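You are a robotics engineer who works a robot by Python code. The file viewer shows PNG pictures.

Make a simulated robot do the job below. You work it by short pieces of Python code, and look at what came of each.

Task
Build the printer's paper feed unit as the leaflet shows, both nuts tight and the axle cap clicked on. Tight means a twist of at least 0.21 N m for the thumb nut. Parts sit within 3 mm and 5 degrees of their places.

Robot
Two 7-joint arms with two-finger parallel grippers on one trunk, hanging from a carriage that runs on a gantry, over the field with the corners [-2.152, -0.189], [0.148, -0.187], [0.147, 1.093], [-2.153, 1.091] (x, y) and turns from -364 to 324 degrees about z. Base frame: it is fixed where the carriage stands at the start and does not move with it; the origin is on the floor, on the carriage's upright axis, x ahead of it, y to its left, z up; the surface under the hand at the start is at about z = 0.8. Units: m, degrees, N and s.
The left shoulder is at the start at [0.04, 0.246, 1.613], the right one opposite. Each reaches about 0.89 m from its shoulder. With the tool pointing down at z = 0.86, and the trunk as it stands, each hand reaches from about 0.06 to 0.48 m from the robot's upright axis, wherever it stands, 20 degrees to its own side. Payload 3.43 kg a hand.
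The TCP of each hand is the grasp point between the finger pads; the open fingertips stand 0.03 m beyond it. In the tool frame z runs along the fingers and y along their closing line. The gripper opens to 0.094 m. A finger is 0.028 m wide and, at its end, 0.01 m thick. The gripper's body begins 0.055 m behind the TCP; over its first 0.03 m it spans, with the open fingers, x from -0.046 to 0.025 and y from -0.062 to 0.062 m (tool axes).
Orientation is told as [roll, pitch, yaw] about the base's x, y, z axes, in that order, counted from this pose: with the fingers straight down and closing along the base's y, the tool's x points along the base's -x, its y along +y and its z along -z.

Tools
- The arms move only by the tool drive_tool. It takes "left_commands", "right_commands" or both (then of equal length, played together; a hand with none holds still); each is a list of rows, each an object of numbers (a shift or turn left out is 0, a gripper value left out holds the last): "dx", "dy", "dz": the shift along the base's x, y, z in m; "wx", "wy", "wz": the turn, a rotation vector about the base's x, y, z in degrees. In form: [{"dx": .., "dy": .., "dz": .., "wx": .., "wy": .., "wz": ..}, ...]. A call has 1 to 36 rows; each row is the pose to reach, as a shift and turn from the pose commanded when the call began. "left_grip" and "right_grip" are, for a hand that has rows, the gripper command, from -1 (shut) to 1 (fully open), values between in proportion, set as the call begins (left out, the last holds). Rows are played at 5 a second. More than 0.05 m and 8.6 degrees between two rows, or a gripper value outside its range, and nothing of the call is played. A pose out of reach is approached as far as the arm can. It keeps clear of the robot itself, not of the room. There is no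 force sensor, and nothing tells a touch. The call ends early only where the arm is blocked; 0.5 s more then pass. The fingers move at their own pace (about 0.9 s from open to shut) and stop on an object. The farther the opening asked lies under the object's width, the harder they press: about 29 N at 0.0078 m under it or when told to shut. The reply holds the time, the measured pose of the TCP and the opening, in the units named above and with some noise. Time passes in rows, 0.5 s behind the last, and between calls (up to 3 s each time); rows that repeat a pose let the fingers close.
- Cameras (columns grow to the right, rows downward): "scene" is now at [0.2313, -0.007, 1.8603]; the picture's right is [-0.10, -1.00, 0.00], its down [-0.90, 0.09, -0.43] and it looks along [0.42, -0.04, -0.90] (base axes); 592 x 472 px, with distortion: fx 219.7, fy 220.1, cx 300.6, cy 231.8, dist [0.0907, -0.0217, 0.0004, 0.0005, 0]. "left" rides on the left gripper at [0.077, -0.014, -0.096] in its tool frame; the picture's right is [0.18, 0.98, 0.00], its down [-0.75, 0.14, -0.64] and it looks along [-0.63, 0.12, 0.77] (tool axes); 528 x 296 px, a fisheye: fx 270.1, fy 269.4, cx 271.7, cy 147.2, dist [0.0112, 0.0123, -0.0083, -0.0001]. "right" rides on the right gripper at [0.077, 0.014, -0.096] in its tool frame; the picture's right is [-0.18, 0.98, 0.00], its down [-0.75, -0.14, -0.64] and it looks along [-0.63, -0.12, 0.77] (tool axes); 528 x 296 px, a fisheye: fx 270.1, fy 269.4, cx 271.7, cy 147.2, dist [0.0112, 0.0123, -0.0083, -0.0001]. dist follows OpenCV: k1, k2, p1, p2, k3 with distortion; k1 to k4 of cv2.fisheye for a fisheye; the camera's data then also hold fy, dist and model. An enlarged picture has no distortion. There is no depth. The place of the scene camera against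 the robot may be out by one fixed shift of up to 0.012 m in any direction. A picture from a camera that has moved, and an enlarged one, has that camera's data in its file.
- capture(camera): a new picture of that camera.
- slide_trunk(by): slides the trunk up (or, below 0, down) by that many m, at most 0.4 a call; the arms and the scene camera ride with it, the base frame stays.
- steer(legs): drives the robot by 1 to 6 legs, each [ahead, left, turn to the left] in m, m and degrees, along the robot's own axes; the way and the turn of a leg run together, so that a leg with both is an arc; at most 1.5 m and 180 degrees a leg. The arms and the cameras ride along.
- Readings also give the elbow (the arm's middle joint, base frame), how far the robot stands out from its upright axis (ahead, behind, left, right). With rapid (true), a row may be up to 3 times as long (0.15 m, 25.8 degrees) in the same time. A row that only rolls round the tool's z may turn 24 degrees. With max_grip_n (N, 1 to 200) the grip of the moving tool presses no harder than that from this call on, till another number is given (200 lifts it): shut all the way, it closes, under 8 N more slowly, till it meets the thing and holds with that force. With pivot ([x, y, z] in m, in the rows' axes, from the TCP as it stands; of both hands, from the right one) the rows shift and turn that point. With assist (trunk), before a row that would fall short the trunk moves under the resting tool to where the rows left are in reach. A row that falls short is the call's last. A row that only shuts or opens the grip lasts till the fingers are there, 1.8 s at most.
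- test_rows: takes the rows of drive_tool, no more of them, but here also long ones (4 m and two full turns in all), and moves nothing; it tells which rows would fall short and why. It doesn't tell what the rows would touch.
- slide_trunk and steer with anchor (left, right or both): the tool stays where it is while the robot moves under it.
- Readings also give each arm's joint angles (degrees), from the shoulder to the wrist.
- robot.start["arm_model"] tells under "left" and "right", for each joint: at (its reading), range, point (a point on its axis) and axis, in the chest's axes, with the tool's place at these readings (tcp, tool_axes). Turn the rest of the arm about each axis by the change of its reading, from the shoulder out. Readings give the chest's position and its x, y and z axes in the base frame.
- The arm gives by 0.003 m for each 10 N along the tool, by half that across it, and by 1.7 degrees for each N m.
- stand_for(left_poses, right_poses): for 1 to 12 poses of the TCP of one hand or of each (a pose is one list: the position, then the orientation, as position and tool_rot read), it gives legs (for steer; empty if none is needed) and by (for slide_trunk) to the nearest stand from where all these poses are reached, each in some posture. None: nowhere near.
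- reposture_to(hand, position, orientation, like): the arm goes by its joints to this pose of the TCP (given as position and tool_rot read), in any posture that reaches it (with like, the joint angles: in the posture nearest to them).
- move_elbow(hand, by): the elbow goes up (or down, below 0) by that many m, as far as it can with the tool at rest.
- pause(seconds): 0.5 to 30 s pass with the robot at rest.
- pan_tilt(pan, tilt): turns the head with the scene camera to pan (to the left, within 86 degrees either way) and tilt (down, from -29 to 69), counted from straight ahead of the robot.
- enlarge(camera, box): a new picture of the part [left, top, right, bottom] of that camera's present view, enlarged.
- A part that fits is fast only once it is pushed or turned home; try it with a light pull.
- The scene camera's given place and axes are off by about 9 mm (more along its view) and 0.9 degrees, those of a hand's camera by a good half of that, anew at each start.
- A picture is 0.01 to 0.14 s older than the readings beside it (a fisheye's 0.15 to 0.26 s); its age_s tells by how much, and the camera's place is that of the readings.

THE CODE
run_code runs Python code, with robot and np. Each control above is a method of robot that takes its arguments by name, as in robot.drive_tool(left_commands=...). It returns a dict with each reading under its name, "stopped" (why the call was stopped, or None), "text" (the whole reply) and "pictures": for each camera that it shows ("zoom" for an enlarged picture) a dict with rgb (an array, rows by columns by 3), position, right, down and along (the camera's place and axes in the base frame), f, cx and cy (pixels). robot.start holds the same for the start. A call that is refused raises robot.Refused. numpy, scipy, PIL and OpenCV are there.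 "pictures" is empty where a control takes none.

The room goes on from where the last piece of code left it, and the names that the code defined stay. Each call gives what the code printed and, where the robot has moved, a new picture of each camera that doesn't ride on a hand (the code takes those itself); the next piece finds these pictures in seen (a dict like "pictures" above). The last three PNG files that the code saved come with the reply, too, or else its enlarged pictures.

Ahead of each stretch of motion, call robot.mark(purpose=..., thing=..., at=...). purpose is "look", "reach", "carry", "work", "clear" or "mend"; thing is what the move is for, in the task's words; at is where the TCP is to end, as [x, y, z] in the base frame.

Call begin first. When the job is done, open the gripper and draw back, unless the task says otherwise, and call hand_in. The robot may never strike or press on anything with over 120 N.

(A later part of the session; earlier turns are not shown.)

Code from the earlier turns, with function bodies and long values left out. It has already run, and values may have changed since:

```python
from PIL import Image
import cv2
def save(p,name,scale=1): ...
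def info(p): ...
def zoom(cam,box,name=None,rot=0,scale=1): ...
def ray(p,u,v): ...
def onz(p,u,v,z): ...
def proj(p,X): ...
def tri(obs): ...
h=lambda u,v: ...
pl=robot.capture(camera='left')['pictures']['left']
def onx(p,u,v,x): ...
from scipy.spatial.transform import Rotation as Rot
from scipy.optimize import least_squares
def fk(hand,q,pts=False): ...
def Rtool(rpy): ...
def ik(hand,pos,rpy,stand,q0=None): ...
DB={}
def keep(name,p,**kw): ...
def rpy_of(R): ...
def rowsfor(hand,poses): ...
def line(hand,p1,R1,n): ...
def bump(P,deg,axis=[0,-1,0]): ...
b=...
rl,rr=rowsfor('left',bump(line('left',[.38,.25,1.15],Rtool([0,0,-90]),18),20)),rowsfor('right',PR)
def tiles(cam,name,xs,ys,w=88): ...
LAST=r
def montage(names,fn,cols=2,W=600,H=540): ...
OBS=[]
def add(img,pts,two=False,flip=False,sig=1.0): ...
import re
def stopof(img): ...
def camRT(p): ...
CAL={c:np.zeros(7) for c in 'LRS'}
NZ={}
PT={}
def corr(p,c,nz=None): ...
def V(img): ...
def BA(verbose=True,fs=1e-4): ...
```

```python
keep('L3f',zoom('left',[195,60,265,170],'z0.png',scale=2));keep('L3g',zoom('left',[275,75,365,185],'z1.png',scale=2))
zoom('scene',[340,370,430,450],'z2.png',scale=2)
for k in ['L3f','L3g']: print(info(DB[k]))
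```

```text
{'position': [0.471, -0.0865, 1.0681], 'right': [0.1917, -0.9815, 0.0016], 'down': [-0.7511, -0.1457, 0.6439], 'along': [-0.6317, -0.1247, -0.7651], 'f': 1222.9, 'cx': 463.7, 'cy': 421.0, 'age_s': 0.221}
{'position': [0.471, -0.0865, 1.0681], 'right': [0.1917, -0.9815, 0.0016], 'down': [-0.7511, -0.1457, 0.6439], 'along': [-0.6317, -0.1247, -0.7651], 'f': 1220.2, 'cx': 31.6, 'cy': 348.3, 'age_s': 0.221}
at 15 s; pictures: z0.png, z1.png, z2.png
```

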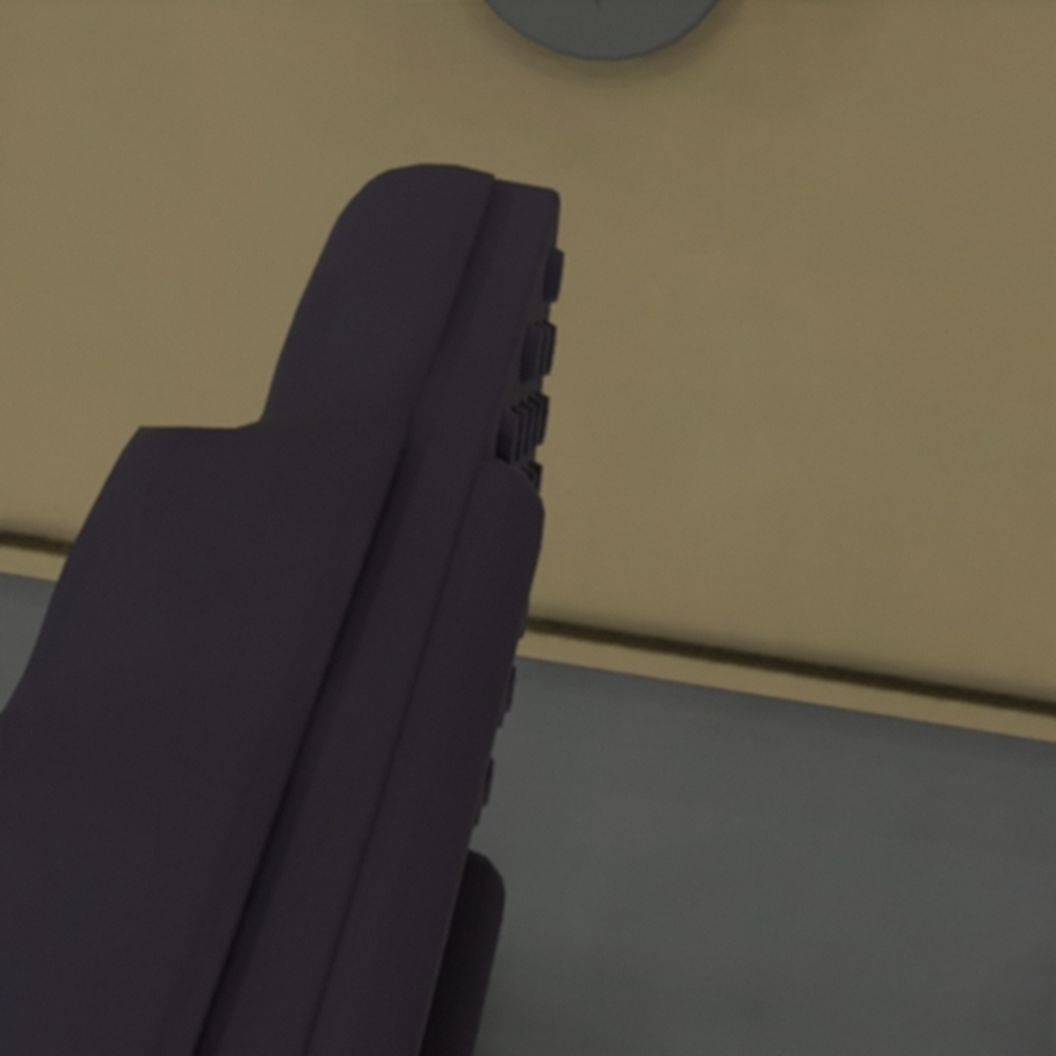

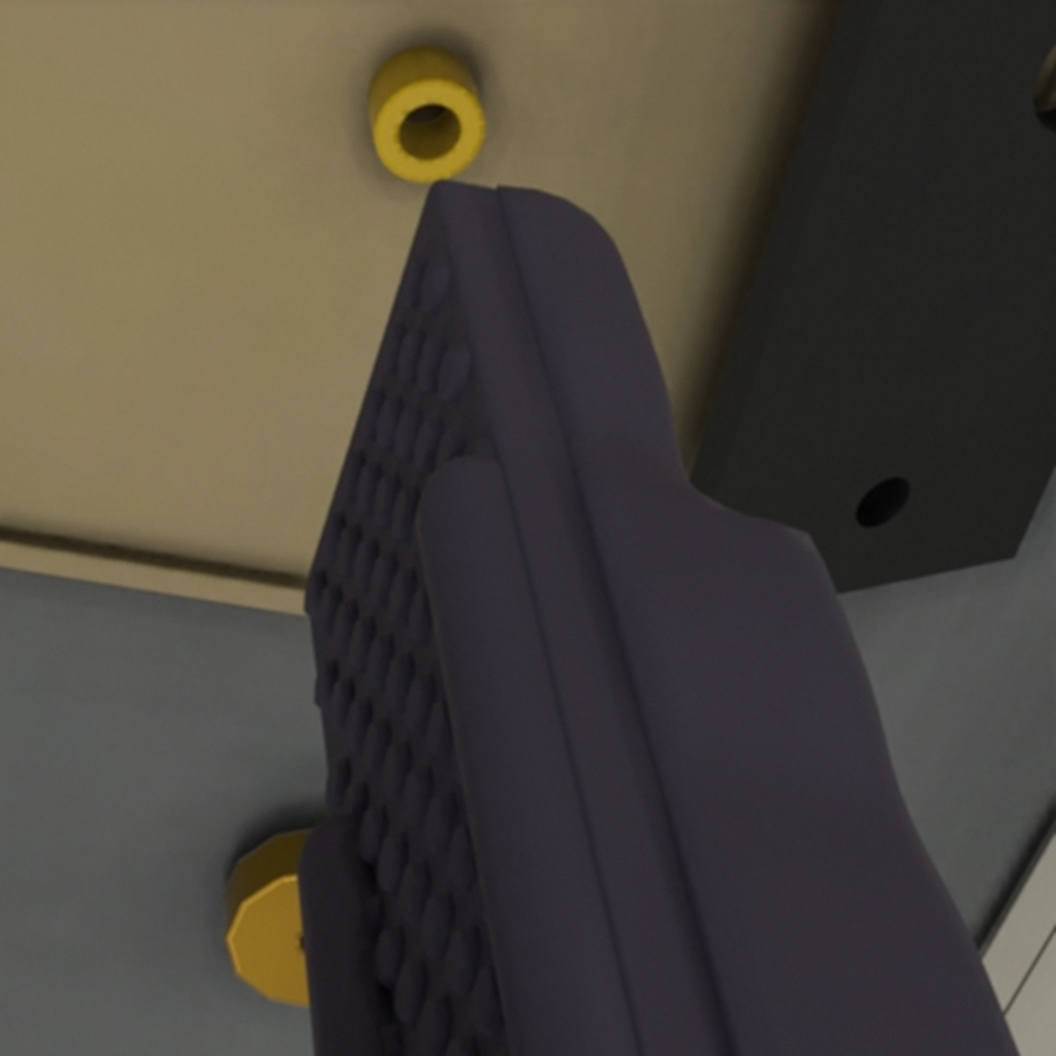

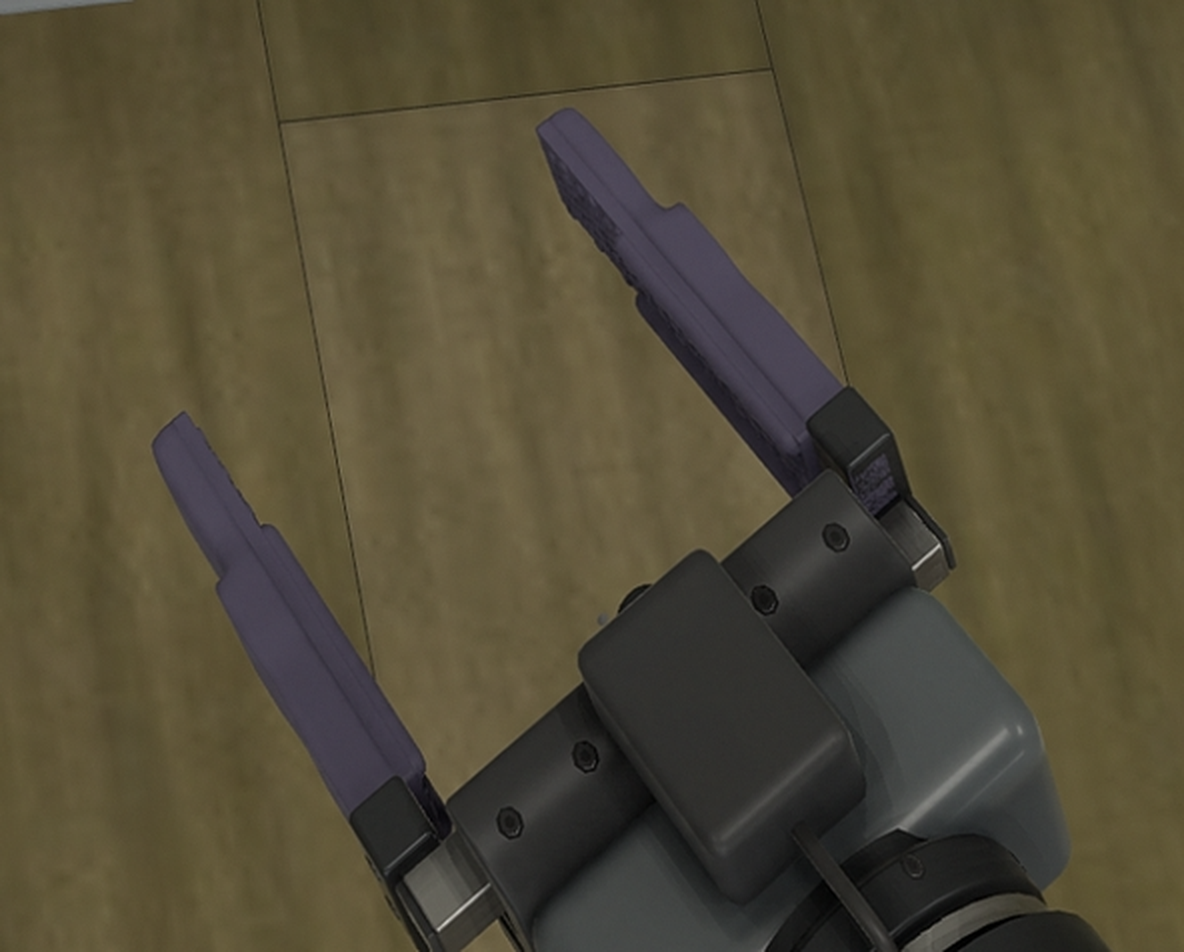

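```python
r=robot.capture(camera='left');print({k:v for k,v in r.items() if k!='pictures'});print(info(r['pictures']['left']))
# nominal camera in tool frame
def nomcam(p,rot): 
    R,t=camRT(p);return Rtool(rot).T@R
print(nomcam(pl,[0,-.1,0]),nomcam(DB['L3'],[0,-.1,-179.6]))
RN=Rot.from_matrix([nomcam(pl,[0,-.1,0]),nomcam(DB['L3'],[0,-.1,-179.6])]).mean().as_matrix();TN=np.array([.077,-.014,-.096])
FOBS=[('L3f','notch',-1,.0379,494,177),('L3g','notch',1,.0379,498,187),('L0a','notch',-1,.0936,381,694),('L3f','near',-1,.0379,560,189),('L3g','near',1,.0379,435,180),('L0a','near',-1,.0936,453,711),('L3g','far',1,.0379,304,606)]
LOOSE={'L2':[1,1,10,5,5,1],'R2':[1,1,10,5,5,1]}
FP=np.array([.0125,.03,.001,.004,.0])
def BA(verbose=True,fs=1e-4):
    global FP
    names=sorted({o[1] for o in OBS});stops=sorted({stopof(o[0]) for o in OBS})
    for n in names:
        if n not in PT:
            ob=[(V(o[0]),o[2],o[3]) for o in OBS if o[1]==n];PT[n]=tri(ob)[0] if len(ob)>1 else onz(*ob[0],.83)
    ci=np.array(['LRS'.index(o[0][0]) for o in OBS]);si=np.array([stops.index(stopof(o[0])) for o in OBS]);pi=np.array([names.index(o[1]) for o in OBS])
    RT={i:camRT(DB[i]) for i in {o[0] for o in OBS}};Rs=np.array([RT[o[0]][0] for o in OBS]);ts=np.array([RT[o[0]][1] for o in OBS])
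    fc=np.array([[DB[o[0]]['f'],DB[o[0]]['cx'],DB[o[0]]['cy']] for o in OBS]);uv=np.array([o[2:4] for o in OBS]);sg=np.array([o[4] for o in OBS])
    x0=np.r_[np.concatenate([CAL[c] for c in 'LRS']),np.concatenate([NZ.get(s,np.zeros(6)) for s in stops]),np.concatenate([PT[n] for n in names]),FP];a=21+6*len(stops)
    cs=np.array([[.01]*3+[.005]*3+[fs]]*2+[[.015]*3+[.01]*3+[fs]]);ns=np.array([np.array([.0009]*3+[.0006]*3)*LOOSE.get(s,1) for s in stops])
    ffc=np.array([[DB[o[0]]['f'],DB[o[0]]['cx'],DB[o[0]]['cy']] for o in FOBS]);fuv=np.array([[o[4]/2-.25,o[5]/2-.25] for o in FOBS])
    def res(x):
        C=x[:21].reshape(3,7);N=x[21:a].reshape(-1,6);P=x[a:-5].reshape(-1,3);F=x[-5:]
        t=ts+np.einsum('nij,nj->ni',Rs,C[ci,3:6])+N[si,3:];R=Rot.from_rotvec(N[:,:3]).as_matrix()[si]@Rs@Rot.from_rotvec(C[:,:3]).as_matrix()[ci]
        c=np.einsum('nji,nj->ni',R,P[pi]-t);e=c[:,:2]/c[:,2:]*(fc[:,:1]*(1+C[ci,6:]))+fc[:,1:]-uv
        Q=np.array([[(-F[0] if o[1]=='far' else F[0]+(F[4] if o[1]=='notch' else 0)),o[2]*(o[3]/2+(F[3] if o[1]=='notch' else F[2])),F[1]] for o in FOBS])
        c=(Q-TN-RN@C[0,3:6])@(RN@Rot.from_rotvec(C[0,:3]).as_matrix());ef=c[:,:2]/c[:,2:]*ffc[:,:1]*(1+C[0,6])+ffc[:,1:]-fuv
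        return e,np.r_[(e/sg[:,None]).ravel(),(C/cs).ravel(),(N/ns).ravel(),ef.ravel()/1.2,(F-[.0125,.03,.001,.004,0])/[.002,.001,.001,.002,.0005]],ef
    s=least_squares(lambda x:res(x)[1],x0,loss='soft_l1',f_scale=2,x_scale=1e-3);x=s.x;FP=x[-5:]
    for i,c in enumerate('LRS'): CAL[c]=x[7*i:7*i+7]
    for i,k in enumerate(stops): NZ[k]=x[21+6*i:27+6*i]
    for i,n in enumerate(names): PT[n]=x[a+3*i:a+3*i+3]
    e=res(x)[0];sd=np.sqrt(np.diag(np.linalg.pinv(s.jac.T@s.jac)))
    print('rms',np.sqrt((e**2).mean()).round(2),[(o[0],o[1],ee.round(1).tolist()) for o,ee in zip(OBS,e) if np.abs(ee).max()>2.5*o[4]],'finger',res(x)[2].round(1).tolist(),FP*1000)
    for i,c in enumerate('LRS'): print(c,np.degrees(CAL[c][:3]).round(2),(CAL[c][3:]*1000).round(2),'sd',(sd[7*i+3:7*i+6]*1000).round(2))
    if verbose:
        for k in stops: print(k,np.degrees(NZ[k][:3]).round(2),(NZ[k][3:]*1000).round(2))
        for i,n in enumerate(names): print(n,PT[n],(sd[a+3*i:a+3*i+3]*1000).round(1))
BA()
```

```text
{'stopped': None, 'text': 'taken', 'taken': ''}
{'position': [0.471, -0.0865, 1.0681], 'right': [0.1917, -0.9815, 0.0016], 'down': [-0.7511, -0.1457, 0.6439], 'along': [-0.6317, -0.1247, -0.7651], 'f': 270.1, 'cx': 271.7, 'cy': 147.2, 'fy': 269.4, 'dist': [0.0112, 0.0123, -0.0083, -0.0001], 'model': 'fisheye', 'age_s': 0.221}
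[[ 0.1827 -0.7558 -0.6288]
 [ 0.9832  0.1395  0.1179]
 [-0.0014 -0.6398  0.7686]] [[ 0.1849 -0.7532 -0.6312]
 [ 0.9828  0.1404  0.1203]
 [-0.0019 -0.6426  0.7662]]
rms 0.49 [] finger [[-0.6, -0.7], [0.6, -0.0], [1.3, 0.9], [0.0, 0.8], [0.4, -0.7], [-0.9, -0.0], [-1.1, -0.4]] [14.3487 29.0726  0.5667  3.9932  0.1644]
L [ 0.75 -0.3  -0.41] [ 2.46  0.95 10.92 -0.  ] sd [0.24 0.66 0.9 ]
R [ 0.56 -0.36 -0.1 ] [-2.29 -2.24 -1.53 -0.  ] sd [0.72 1.18 0.8 ]
S [ 0.95 -0.12  0.05] [ 1.15 -5.56 17.   -0.  ] sd [1.23 1.71 1.61]
L0 [-0.01 -0.02  0.01] [-0.18  0.36  1.19]
L2 [ 0.02 -0.02  0.69] [ 5.56  1.69 -0.08]
L3 [-0.04 -0.   -0.02] [-0.41 -0.31 -0.6 ]
R0 [ 0.01 -0.01  0.  ] [ 0.12  0.29 -0.25]
R1 [-0.01  0.03 -0.08] [-0.33 -0.98 -0.27]
R2 [-0.03  0.01  0.74] [ 0.52 -3.19  0.46]
R3 [ 0.02 -0.01  0.05] [ 0.36 -0.08 -0.12]
S0 [ 0.   -0.02 -0.02] [ 0.19  0.03 -0.29]
S1 [ 0.03 -0.02  0.  ] [0.24 0.15 0.07]
S2 [0.01 0.02 0.03] [-0.15  0.06  0.32]
S3 [ 0.02  0.02 -0.01] [-0.04  0.34 -0.14]
blue [0.4995 0.0488 0.8584] [0.5 0.5 1. ]
bsl [ 0.6581 -0.0669  0.8256] [0.7 0.6 1.1]
cap [0.3787 0.0679 0.8179] [0.4 0.4 1. ]
fA [0.2177 0.025  0.8246] [0.5 0.4 1. ]
fB [ 0.2177 -0.0699  0.8214] [0.6 0.7 4.1]
fC [-0.0219 -0.0701  0.8239] [0.7 0.7 1.1]
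fD [-0.0222  0.0246  0.8248] [0.7 0.6 1.1]
green [ 0.5266 -0.124   0.824 ] [0.6 0.6 1.1]
gsl [ 0.4127 -0.1142  0.8245] [0.5 0.5 1. ]
h_p1 [ 0.4726 -0.2085  0.8208] [0.8 0.7 1.3]
h_p2 [ 0.4467 -0.1996  0.8242] [0.6 0.6 1.1]
h_p3 [ 0.4234 -0.2135  0.8187] [0.6 0.8 1.5]
h_p4 [ 0.3976 -0.2047  0.822 ] [0.6 0.7 1.4]
h_p5 [ 0.3747 -0.2186  0.8165] [0.6 0.7 1.2]
h_s1 [ 0.5118 -0.1988  0.8244] [0.7 0.7 1.2]
h_s2 [ 0.3173 -0.2184  0.8169] [0.6 0.6 1.1]
nut1 [ 0.227  -0.1734  0.8118] [0.6 0.6 1.1]
nut2 [ 0.6054 -0.1683  0.8195] [0.7 0.7 1.2]
p1 [ 0.1561 -0.0288  0.8675] [0.5 0.5 1. ]
p2 [ 0.1313 -0.0163  0.8677] [0.5 0.5 1. ]
p3 [ 0.1067 -0.0287  0.8677] [0.6 0.5 1.1]
p4 [ 0.082  -0.0164  0.8679] [0.6 0.6 1.1]
p5 [ 0.0575 -0.0288  0.9122] [0.6 0.6 1.1]
pcA [ 0.3002 -0.1959  0.8249] [0.9 0.8 2.3]
pcB [ 0.3063 -0.244   0.8063] [1.  1.1 2.6]
pcC [ 0.5223 -0.1729  0.835 ] [0.8 0.7 1.3]
pcD [ 0.529  -0.2222  0.8116] [1.  1.3 3.3]
pinion [ 0.5769 -0.2474  0.8342] [0.7 0.7 1.2]
red [0.6121 0.0461 0.8432] [0.6 0.5 1. ]
ring [ 0.6545 -0.0096  0.8068] [0.7 0.6 1.2]
rol1 [ 0.3779 -0.0732  0.8212] [0.5 0.5 1.1]
rol2 [ 0.534  -0.0107  0.821 ] [0.5 0.5 1. ]
s1 [ 0.196  -0.0225  0.8824] [0.5 0.5 1.1]
s2 [ 0.0005 -0.0229  0.8828] [0.7 0.6 1.1]
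so1 [0.4237 0.0553 0.8433] [0.4 0.4 1. ]
so2 [0.4236 0.0011 0.8436] [0.4 0.4 1. ]
tabA [ 0.2302 -0.0221  0.8059] [0.6 0.5 4.2]
tabB [-0.0345 -0.0228  0.8041] [0.7 0.7 1.1]
trayA [0.2812 0.0978 0.8092] [0.5 0.5 1.3]
trayB [ 0.2816 -0.2228  0.8086] [0.7 0.7 1.5]
trayC [0.641  0.0983 0.8104] [0.8 0.6 1.3]
trayD [ 0.6424 -0.222   0.8081] [0.8 0.8 1.4]
ygear [0.1617 0.0607 0.8261] [0.5 0.5 1. ]
ysl [ 0.3526 -0.1513  0.8155] [0.5 0.5 1.1]
at 15 s; pictures: none, as the robot has not moved
```

```python
from scipy.ndimage import map_coordinates,gaussian_filter
def samp(p,X,blur=0):
    uv=proj(p,X.reshape(-1,3));im=np.asarray(p['rgb']).astype(float)
    if blur: im=gaussian_filter(im,(blur,blur,0))
    return np.stack([map_coordinates(im[...,k],[uv[:,1],uv[:,0]],order=1,cval=np.nan) for k in range(3)],-1).reshape(X.shape)
def ortho(p,c,half=.02,n=500,gain=1.5):
    # picture: up = +y, right = +x
    g=np.linspace(-half,half,n);X=np.stack([c[0]+g[None,:]+0*g[:,None],c[1]-g[:,None]+0*g[None,:],np.full((n,n),c[2])],-1)
    return np.clip(np.nan_to_num(samp(p,X))*gain,0,255).astype(np.uint8)
def fitcirc(p,c,r,search=.0008,ang=(0,360),fixr=False,it=3):
    c=np.array(c,float);th=np.radians(np.linspace(*ang,72,endpoint=False));U=np.stack([np.cos(th),np.sin(th),0*th],-1)
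    for i in range(it):
        s=np.linspace(-search,search,41);X=c+U[:,None]*(r+s)[None,:,None];I=samp(p,X,.7)
        G=np.linalg.norm(np.gradient(I,axis=1),axis=-1);ok=~np.isnan(G).any(1);G=np.nan_to_num(G);G=gaussian_filter(G,(0,1.2));j=G.argmax(1);w=G.max(1);ok&=(j>0)&(j<40)&(w>.25*np.median(w))
        E=(c+U*(r+s[j])[:,None])[ok,:2]
        f=least_squares(lambda x:(np.linalg.norm(E-x[:2],axis=1)-(r if fixr else x[2]))*1e4,[c[0],c[1],r],loss='cauchy',f_scale=.7,x_scale=1e-4)
        c[:2]=f.x[:2];r=r if fixr else f.x[2];search=max(search*.7,.0004)
    return c,r,float(np.mean(np.abs(f.fun)<1)*ok.mean())
for img,n,rs in [('L3a','ysl',(.0033,.006)),('L3a','gsl',(.0033,.006)),('L3c','so1',(.0035,.008)),('L3c','so2',(.0035,.008)),('L3b','rol1',(.014,)),('L3c','cap',(.009,)),('R0a','pinion',(.0033,.006)),('R0b','red',(.0033,.006)),('L0a','ring',(.007,.0105)),('L0a','bsl',(.0033,.006)),('R0a','nut2',(.003,.0135)),('L3e','h_p3',(.0035,)),('L3e','h_p5',(.0075,))]:
    for r0 in rs:
        c,r,q=fitcirc(V(img),PT[n],r0,.0012);print(n,(c-PT[n])[:2]*1000,'D',round(r*2000,2),round(q,2))
p=V('R3a')
for n in ['p1','p2','p3','p4','p5']:
    c=PT[n]-[0,0,.025];d=c-p['position'];u=np.cross(d,[0,0,1]);u/=np.linalg.norm(u);s=np.linspace(-.005,.005,201)
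    I=np.mean([samp(p,c+[0,0,dz]+u*s[:,None]) for dz in np.linspace(-.003,.003,7)],0);G=np.linalg.norm(np.gradient(I,axis=0),axis=1)
    print(n,s[G[:60].argmax()]*1000,s[140+G[140:].argmax()]*1000)
montage([ortho(V('R0b'),PT['red']-[0,0,.028],.025),ortho(V('S3a'),PT['ygear']-[0,0,.019],.025),ortho(V('L3b'),PT['rol1'],.025),ortho(V('L0c'),PT['blue'],.025)],'z0.png')
```

```text
ysl [-0.1099 -0.1914] D 6.67 0.99
ysl [-0.0497 -0.1283] D 11.99 0.97
gsl [ 0.0089 -0.0844] D 6.73 1.0
gsl [ 0.0973 -0.0441] D 12.05 0.99
so1 [-0.1374  0.143 ] D 7.12 0.82
so1 [-0.0946 -0.0138] D 15.33 0.82
so2 [ 0.0782 -0.0144] D 7.65 0.65
so2 [ 0.095 -0.031] D 15.3 0.93
rol1 [-0.0699 -0.0572] D 27.96 0.85
cap [-0.589   0.9059] D 17.74 0.76
pinion [ 0.0109 -0.0535] D 6.83 0.94
pinion [ 0.0008 -0.0525] D 11.96 0.94
red [ 0.218  -0.0276] D 6.67 0.67
red [0.2199 0.1426] D 11.52 0.4
ring [-0.0042 -0.3557] D 14.94 0.57
ring [ 0.0084 -0.3386] D 21.99 0.5
bsl [ 0.5192 -0.2208] D 6.43 0.64
bsl [ 0.5491 -0.1852] D 12.0 0.58
nut2 [-0.1885  0.1104] D 7.39 0.56
nut2 [-0.2411 -0.0407] D 26.47 0.44
h_p3 [0.1409 0.2476] D 5.9 0.24
h_p5 [-0.316   0.3653] D 15.15 0.14
p1 -2.9 2.850000000000001
p2 -2.9 2.7
p3 -3.0 2.900000000000001
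p4 -3.1000000000000005 2.850000000000001
p5 -2.2 3.2500000000000004
at 15 s; pictures: z0.png
```

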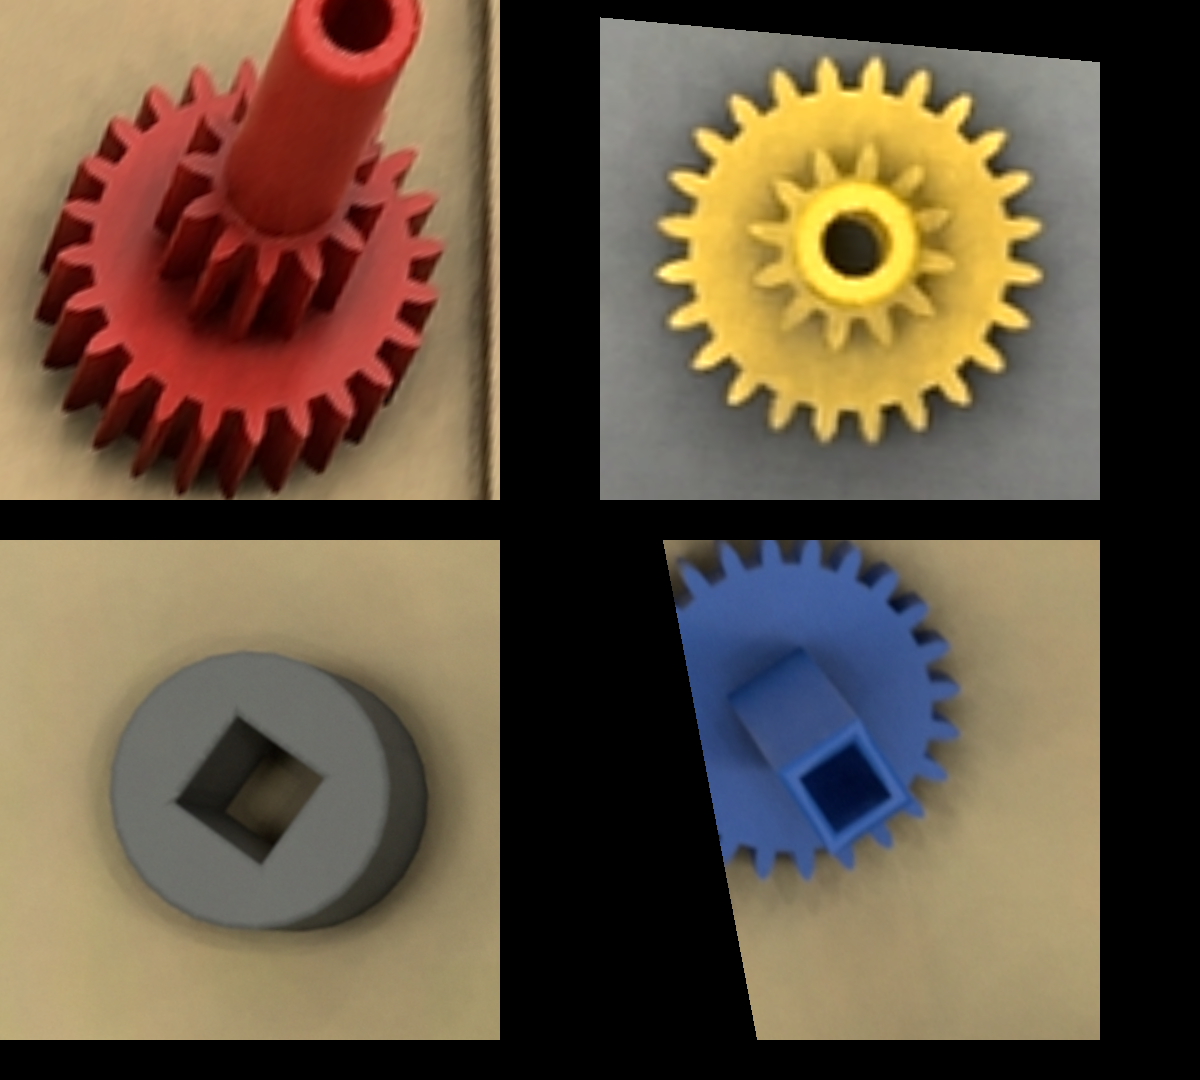

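```python
CMD={'left':(np.array([.3933,-.1011,.9703]),Rtool([0,0,-179.55])),'right':(np.array([-.040,.186,.9427]),Rtool([.4,-46.9,-63.9]))}
LOG=[];STOP=[3]
def gv(w): return float(np.clip((w-.0472)/.0464,-1,1))
def Ry(yaw): return Rtool([0,0,yaw])
def path(wps,v=.04,wmax=7.5,rad=.03,acc=.012,vend=None,hand='left'):
    # wps: list of (pos,R); corners rounded; speed eased at both ends
    P=[CMD[hand][0]]+[np.array(w[0],float) for w in wps];Rr=[CMD[hand][1]]+[(w[1] if w[1] is not None else None) for w in wps]
    for i in range(1,len(Rr)):
        if Rr[i] is None: Rr[i]=Rr[i-1]
    W=[np.zeros(3)]
    for i in range(1,len(Rr)): W.append(W[-1]+np.degrees(Rot.from_matrix(Rr[i]@Rr[i-1].T).as_rotvec()))
    Q=np.c_[np.array(P),np.array(W)*v/wmax];pts=[Q[0]]
    for i in range(1,len(Q)-1):
        a,b=Q[i-1]-Q[i],Q[i+1]-Q[i];la,lb=np.linalg.norm(a),np.linalg.norm(b);ra=min(rad,la*.5);rb=min(rad,lb*.5)
        for t in np.linspace(0,1,12): pts.append(Q[i]+(1-t)**2*a/la*ra+t**2*b/lb*rb)
    pts.append(Q[-1]);pts=np.array(pts);d=np.diff(pts,axis=0);s=np.r_[0,np.cumsum(np.maximum(np.linalg.norm(d[:,:3],axis=1),np.linalg.norm(d[:,3:],axis=1))+1e-9)];L=s[-1]
    ta=min(v/acc,np.sqrt(L/acc));T=L/(acc*ta)+ta;n=max(2,int(np.ceil(T)));t=np.arange(1,n+1)/n*T;vv=acc*ta
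    ss=np.where(t<ta,.5*acc*t**2,np.where(t>T-ta,L-.5*acc*(T-t)**2,.5*acc*ta**2+vv*(t-ta)))
    X=np.stack([np.interp(ss,s,pts[:,k]) for k in range(6)],-1)
    return [(x[:3],Rot.from_rotvec(np.radians(x[3:]*wmax/v)).as_matrix()@Rr[0]) for x in X]
def play(P,grip=None,force=None,right=None,hold=0,quiet=False):
    global LAST
    P=list(P)+[P[-1]]*hold;kw=dict(left_commands=rowsfor('left',P))
    if right is not None: right=right+[right[-1]]*(len(P)-len(right));kw['right_commands']=rowsfor('right',right)
    if grip is not None: kw['left_grip']=grip
    if force is not None: kw['max_grip_n']=force
    r=robot.drive_tool(**kw);LAST=r
    pos=np.array(r['left_position']);Rm=Rtool(r['left_tool_rot'])
    if r['stopped']: print('STOPPED',r['text']);CMD['left']=(pos,Rm);raise RuntimeError('stopped')
    CMD['left']=(np.array(P[-1][0]),P[-1][1])
    if right is not None: CMD['right']=right[-1]
    e=pos-CMD['left'][0];er=np.degrees(Rot.from_matrix(Rm@CMD['left'][1].T).as_rotvec());LOG.append((CMD['left'],pos,Rm,r['left_joint angles'],r['time']))
    if not quiet: print('t',r['time'],'rows',len(P),'cmd',CMD['left'][0],'err mm',(e*1000).round(1),'deg',er.round(1),'w',r['left_gripper_width'],'q',r['left_joint angles'],r.get('left joints allow a turn about the tool\'s z of',''))
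    if 'short' in r['text']: print(r['text'])
    return r
def test(P): return robot.test_rows(left_commands=rowsfor('left',P))['text']
RAW={}
def newstop():
    STOP[0]+=1;RAW['L']=robot.capture(camera='left')['pictures']['left'];keep(f'L{STOP[0]}',RAW['L'],cmd=CMD['left'],w=LAST['left_gripper_width']);RAW.pop('R',0);RAW.pop('S',0);return f'L{STOP[0]}'
def look(c,X,tag,w=88):
    cam=dict(L='left',R='right',S='scene')[c]
    if c not in RAW: RAW[c]=robot.capture(camera=cam)['pictures'][cam]
    u,v=proj(corr(RAW[c],c),np.array(X))[0];H,Wd=RAW[c]['rgb'].shape[:2];hh=w*(.8 if c=='S' else 1)
    box=[int(max(0,u-w/2)),int(max(0,v-hh/2)),int(min(Wd,u+w/2)),int(min(H,v+hh/2))]
    n=f'{c}{STOP[0]}{tag}';keep(n,zoom(cam,box),cmd=CMD['left']);return n
R180=Ry(-180)
tg=np.r_[PT['ysl'][:2],.8155+.03+.018]
P=path([(tg+[0,0,.04],R180),(tg,R180)]);print(test(P))
PRr=line('right',CMD['right'][0],Rot.from_euler('z',8,degrees=True).as_matrix()@CMD['right'][1],len(P))
robot.mark(purpose='reach',thing='yellow sleeve',at=tg.tolist())
r=play(P,grip=gv(.026),right=PRr,hold=1);print(r['right_position'],r['right_tool_rot'])
s=newstop();a=look('L',PT['ysl'],'a');b=look('R',PT['p2'],'a');print(info(DB[s]))
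c,rr,q=fitcirc(V(a),PT['ysl'],.006,.002);print(c,rr,q)
montage([a,b],'z0.png');save(RAW['R'],'right.png',2)
```

```text
every row is in reach
t 16.8 rows 8 cmd [ 0.3526 -0.1513  0.8635] err mm [-0.9  0.1  0.8] deg [ 0.2 -0.  -0.1] w 0.0255 q [1.1, 0.6, -1.4, 87.6, -24.9, -88.5, -64.3] [200.0, -210.0]
[-0.0402, 0.1858, 0.9423] [0.3, -46.8, -55.8]
Traceback (most recent call last):
  File "code25", line 52, in <module>
    s=newstop();a=look('L',PT['ysl'],'a');b=look('R',PT['p2'],'a');print(info(DB[s]))
                                                                         ~~~~^^^^^^^
  File "code1", line 7, in info
    def info(p): return {k:(np.round(v,4).tolist() if not isinstance(v,(str,type(None))) else v) for k,v in p.items() if k!='rgb'}
                            ~~~~~~~~^^^^^
ValueError: setting an array element with a sequence. The requested array has an inhomogeneous shape after 2 dimensions. The detected shape was (2, 3) + inhomogeneous part.
at 17 s; pictures: scene, 086_zoom.png, 088_zoom.png
```

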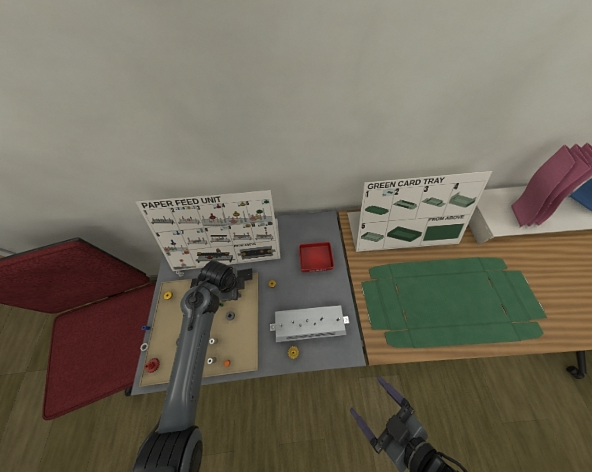

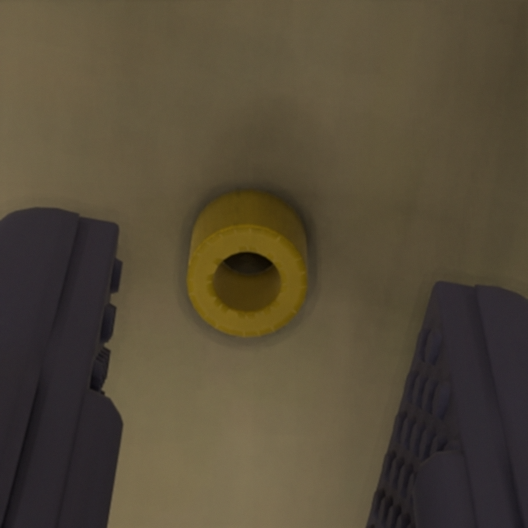

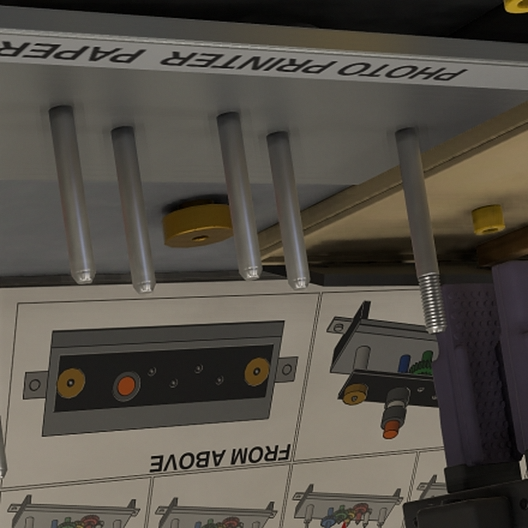

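```python
def VC(img,cmd=None):
    p=dict(DB[img]);t,R=cmd if cmd is not None else p['cmd'];Rc=R@RN
    p.update(position=t+R@TN,right=Rc[:,0],down=Rc[:,1],along=Rc[:,2]);return corr(p,'L')
print(np.array(DB[a]['position'])-(CMD['left'][0]+CMD['left'][1]@TN))
for vv in (V(a),VC(a)):
    c,rr,q=fitcirc(vv,PT['ysl'],.006,.002);print(c,rr*2000,q);c,rr,q=fitcirc(vv,c,.00335,.001);print(c,rr*2000,q)
o=ortho(VC(a),PT['ysl'],.012);montage([o],'z0.png',cols=1)
```

```text
[-0.0015  0.0007  0.0017]
[ 0.3526 -0.1503  0.8155] 9.542379616514069 0.2638888888888889
[ 0.3515 -0.1493  0.8155] 6.731960512202097 0.8611111111111112
[ 0.3543 -0.1503  0.8155] 12.028340508841236 0.861111111111111
[ 0.3542 -0.1503  0.8155] 6.64168294766815 0.8611111111111112
at 17 s; pictures: z0.png
```

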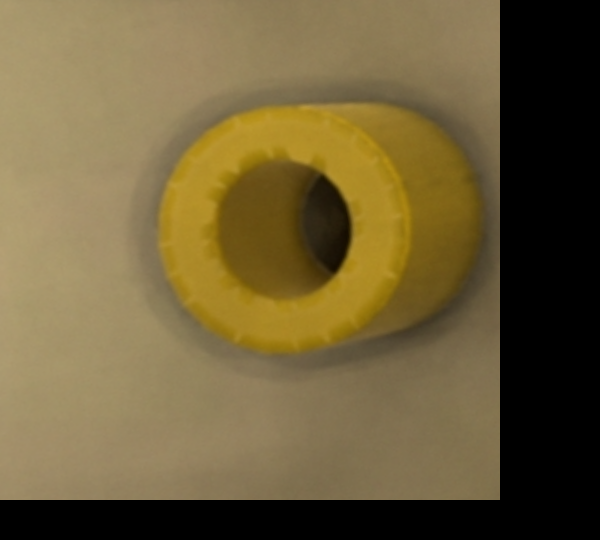

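```python
def grasp(tg,R,name,force=15,acc=.005):
    robot.mark(purpose='reach',thing=name,at=list(map(float,tg)))
    play(path([(tg,R)],v=.015,acc=acc),quiet=True)
    return play([CMD['left']],grip=-1,force=force)
grasp(np.array([.3538,-.1503,.839]),R180,'yellow sleeve')
s=newstop();a=look('L',[.3538,-.1503,.8155],'a');print(np.array(DB[a]['position'])-(CMD['left'][0]+CMD['left'][1]@TN))
c,rr,q=fitcirc(VC(a),[.3538,-.1503,.8155],.00335,.0015);print(c,rr*2000,q);c,rr,q=fitcirc(VC(a),c,.006,.001);print(c,rr*2000,q)
montage([a,ortho(VC(a),[.3538,-.1503,.8155],.012)],'z0.png')
```

```text
t 19.5 rows 1 cmd [ 0.3538 -0.1503  0.839 ] err mm [-0.3  1.4  0.8] deg [ 0.2 -0.  -0.1] w 0.0111 q [1.5, 2.3, -3.1, 83.3, -24.0, -84.1, -63.6] [240.0, -170.0]
[0.0001 0.0021 0.0011]
[ 0.3532 -0.1503  0.8155] 6.7582850876613465 0.6388888888888888
[ 0.3532 -0.1504  0.8155] 11.904975087218595 0.4861111111111111
at 20 s; pictures: scene, z0.png
```

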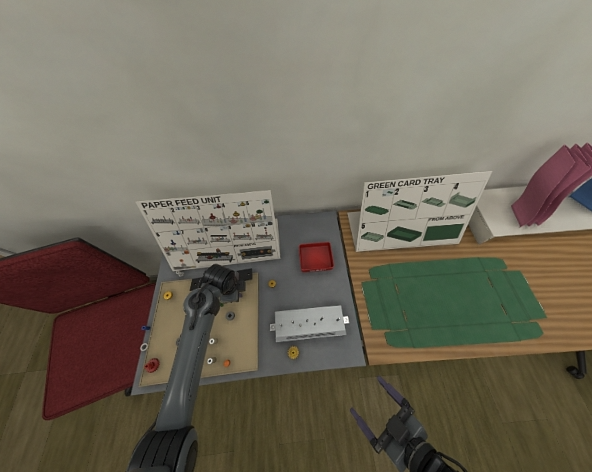

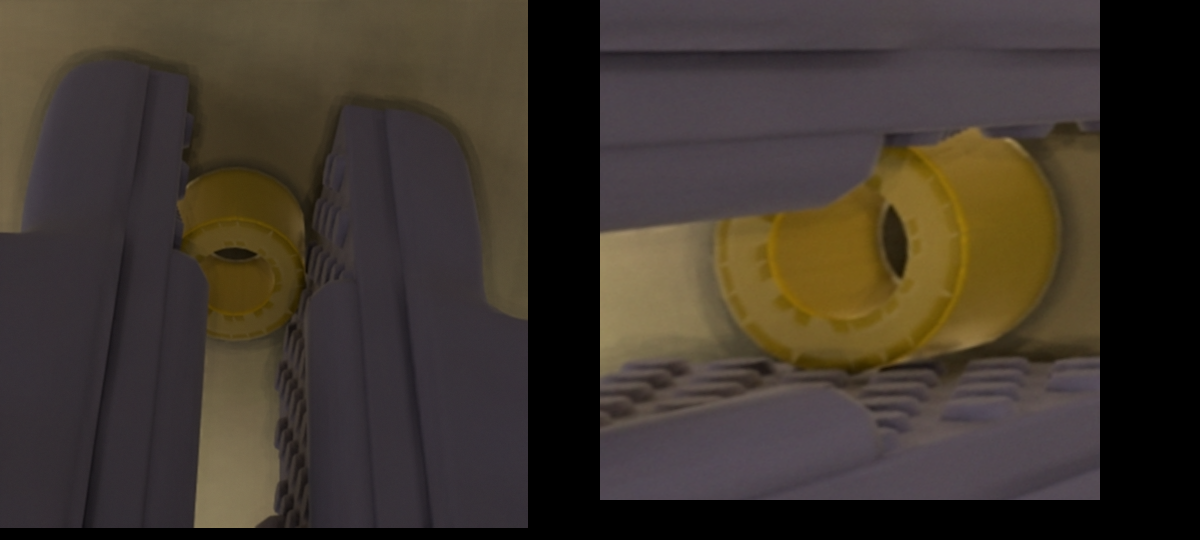

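```python
tg=np.array([PT['p3'][0]+.0007,PT['p3'][1],.904])
p0=CMD['left'][0]
P=path([(p0+[0,0,.05],R180),(tg+[.04,-.02,.02],R180),(tg+[0,0,.018],R180),(tg,R180)],acc=.008);print(test(P))
robot.mark(purpose='carry',thing='yellow sleeve',at=tg.tolist())
play(P,hold=1)
s=newstop();a=look('L',tg-[0,0,.03],'a');b=look('L',PT['p1']-[0,0,.02],'b',w=120);c_=look('R',PT['p3']-[0,0,.01],'a');print(np.array(DB[a]['position'])-(CMD['left'][0]+CMD['left'][1]@TN))
def draw(p,circs=(),pts=(),scale=2,rot=False):
    im=np.clip(np.asarray(p['rgb']).astype(float)*1.4,0,255).astype(np.uint8);im=cv2.resize(im,None,fx=scale,fy=scale,interpolation=cv2.INTER_CUBIC)
    for c,r in circs:
        th=np.linspace(0,2*np.pi,36,endpoint=False);uv=(proj(p,np.array(c)+r*np.c_[np.cos(th),np.sin(th),0*th])+.5)*scale-.5
        for u,v in uv:
            if abs(u)<5000 and abs(v)<5000: cv2.circle(im,(int(round(u)),int(round(v))),1,(0,255,0),-1)
    for X in pts:
        u,v=(proj(p,np.array(X))[0]+.5)*scale-.5;cv2.drawMarker(im,(int(round(u)),int(round(v))),(255,0,255),cv2.MARKER_CROSS,10,1)
    return im[::-1,::-1] if rot else im
ZB=.8247;PINS=['s1','p1','p2','p3','p4','p5','s2']
def pincircs(): return [(PT[n],.0017) for n in PINS]+[([*PT[n][:2],ZB],.003) for n in PINS]
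Image.fromarray(draw(VC(a),pincircs()+[(tg+[-.0006,0,-.0235],.006)])).save('z0.png');Image.fromarray(draw(VC(b),pincircs())).save('z1.png');Image.fromarray(draw(V(c_),pincircs(),rot=True)).save('z2.png')
```

```text
every row is in reach
t 22.8 rows 15 cmd [ 0.1074 -0.0287  0.904 ] err mm [ 0.4  0.6 -0.9] deg [ 0.2 -0.  -0.1] w 0.0111 q [-1.7, -0.4, -42.1, 95.8, -17.2, -95.0, -31.4] [130.0, -270.0]
[-0.0002  0.0013 -0.0017]
at 23 s; pictures: scene, z0.png, z1.png, z2.png
```

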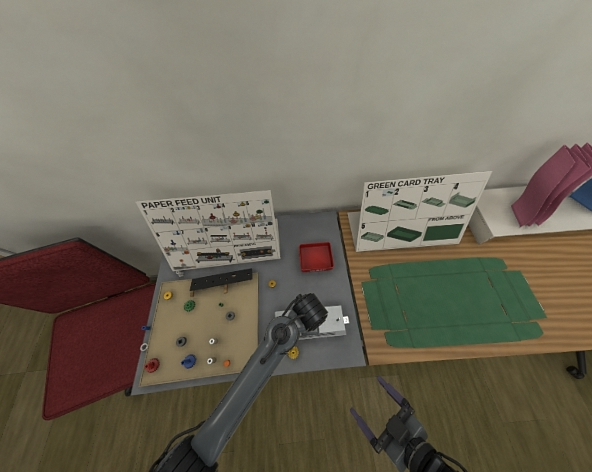

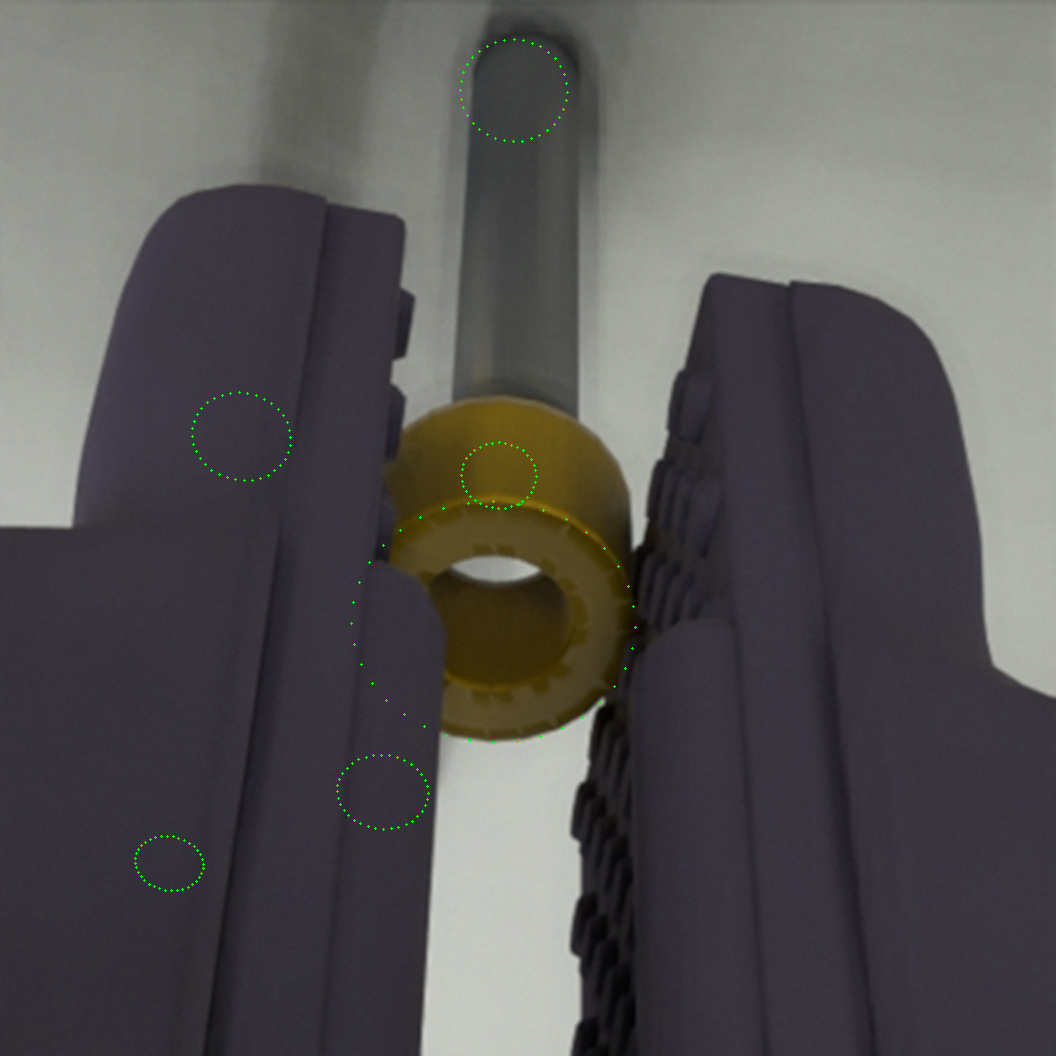

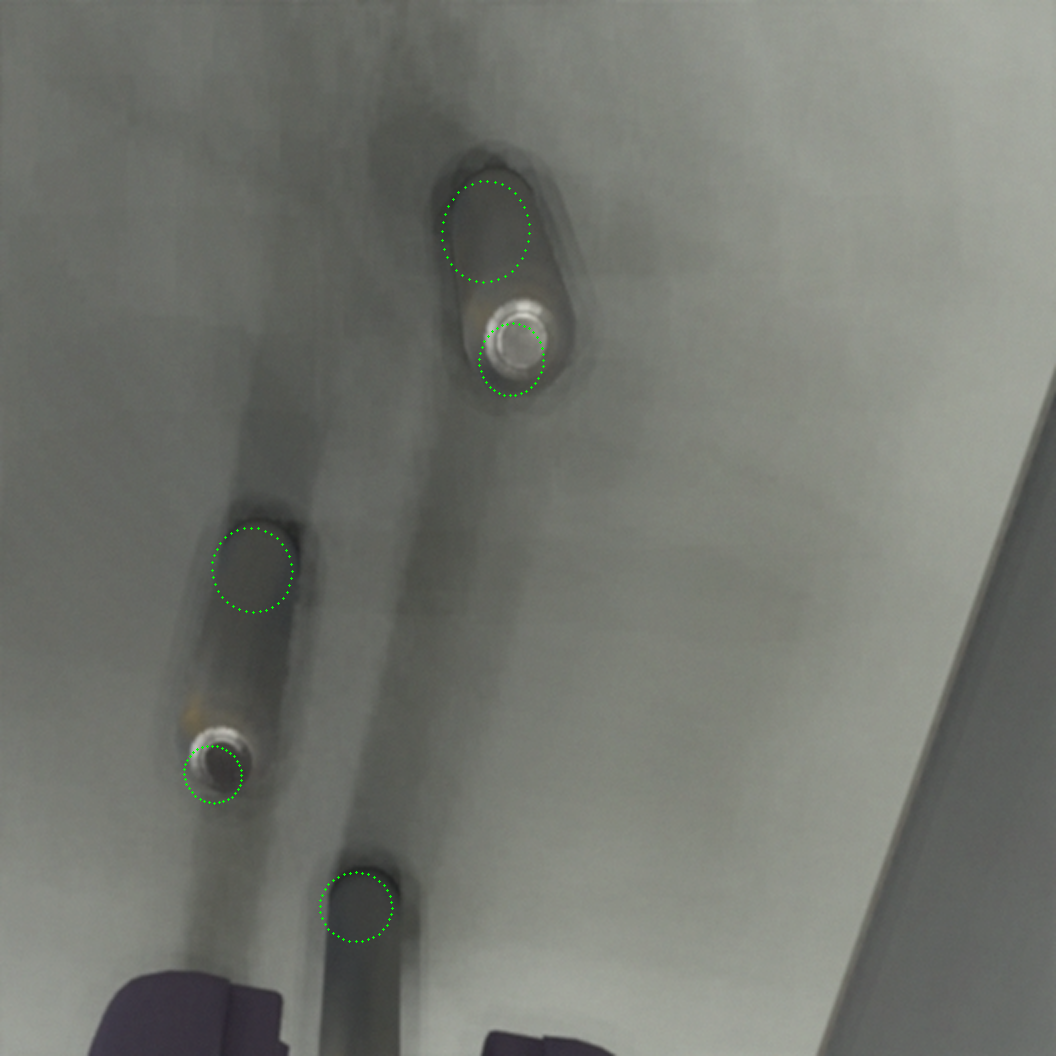

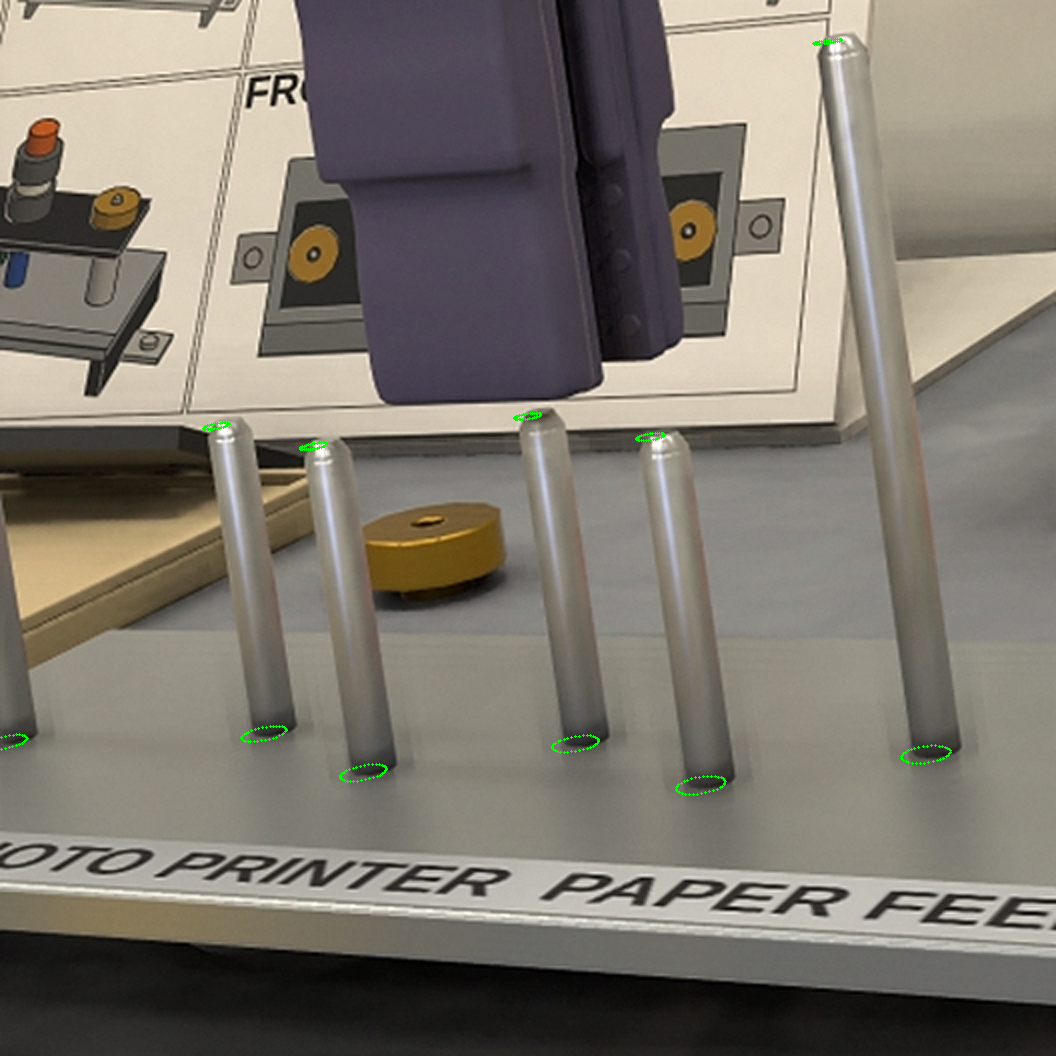

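```python
for n in PINS: PT[n+'b']=np.r_[PT[n][:2],ZB]
def shift(obs,prior=.002):
    # obs: (view, point, u2x, v2x) -> where the frame is, in commanded coordinates
    def f(d): return np.r_[np.concatenate([(proj(p,(PT[n] if isinstance(n,str) else np.array(n))+d)[0]-[u/2-.25,v/2-.25]) for p,n,u,v in obs]),d/prior]
    s=least_squares(f,np.zeros(3),x_scale=1e-3);print('shift mm',(s.x*1000).round(2),'res',s.fun[:-3].round(1));return s.x
d=shift([(VC(b),'p1',521,341),(VC(b),'p2',222,763),(VC(b),'p1b',494,220),(VC(b),'p2b',260,562),(VC(b),'p3b',364,901),(VC(a),'p3b',526,84)])
r2=look('R',PT['s2']-[0,0,.03],'b');r3=look('R',PT['s1']-[0,0,.03],'c')
Image.fromarray(draw(V(r2),pincircs(),[PT['fC'],PT['fD']],rot=True)).save('z0.png');Image.fromarray(draw(V(r3),pincircs(),[PT['fA'],PT['ygear']],rot=True)).save('z1.png')
```

```text
shift mm [ 0.98 -0.43  0.79] res [ 1.6  1.4 -0.3  0.8  0.5 -0.6 -0.5 -0.5 -0.5 -0.1 -1.1 -1.3]
at 23 s; pictures: z0.png, z1.png
```

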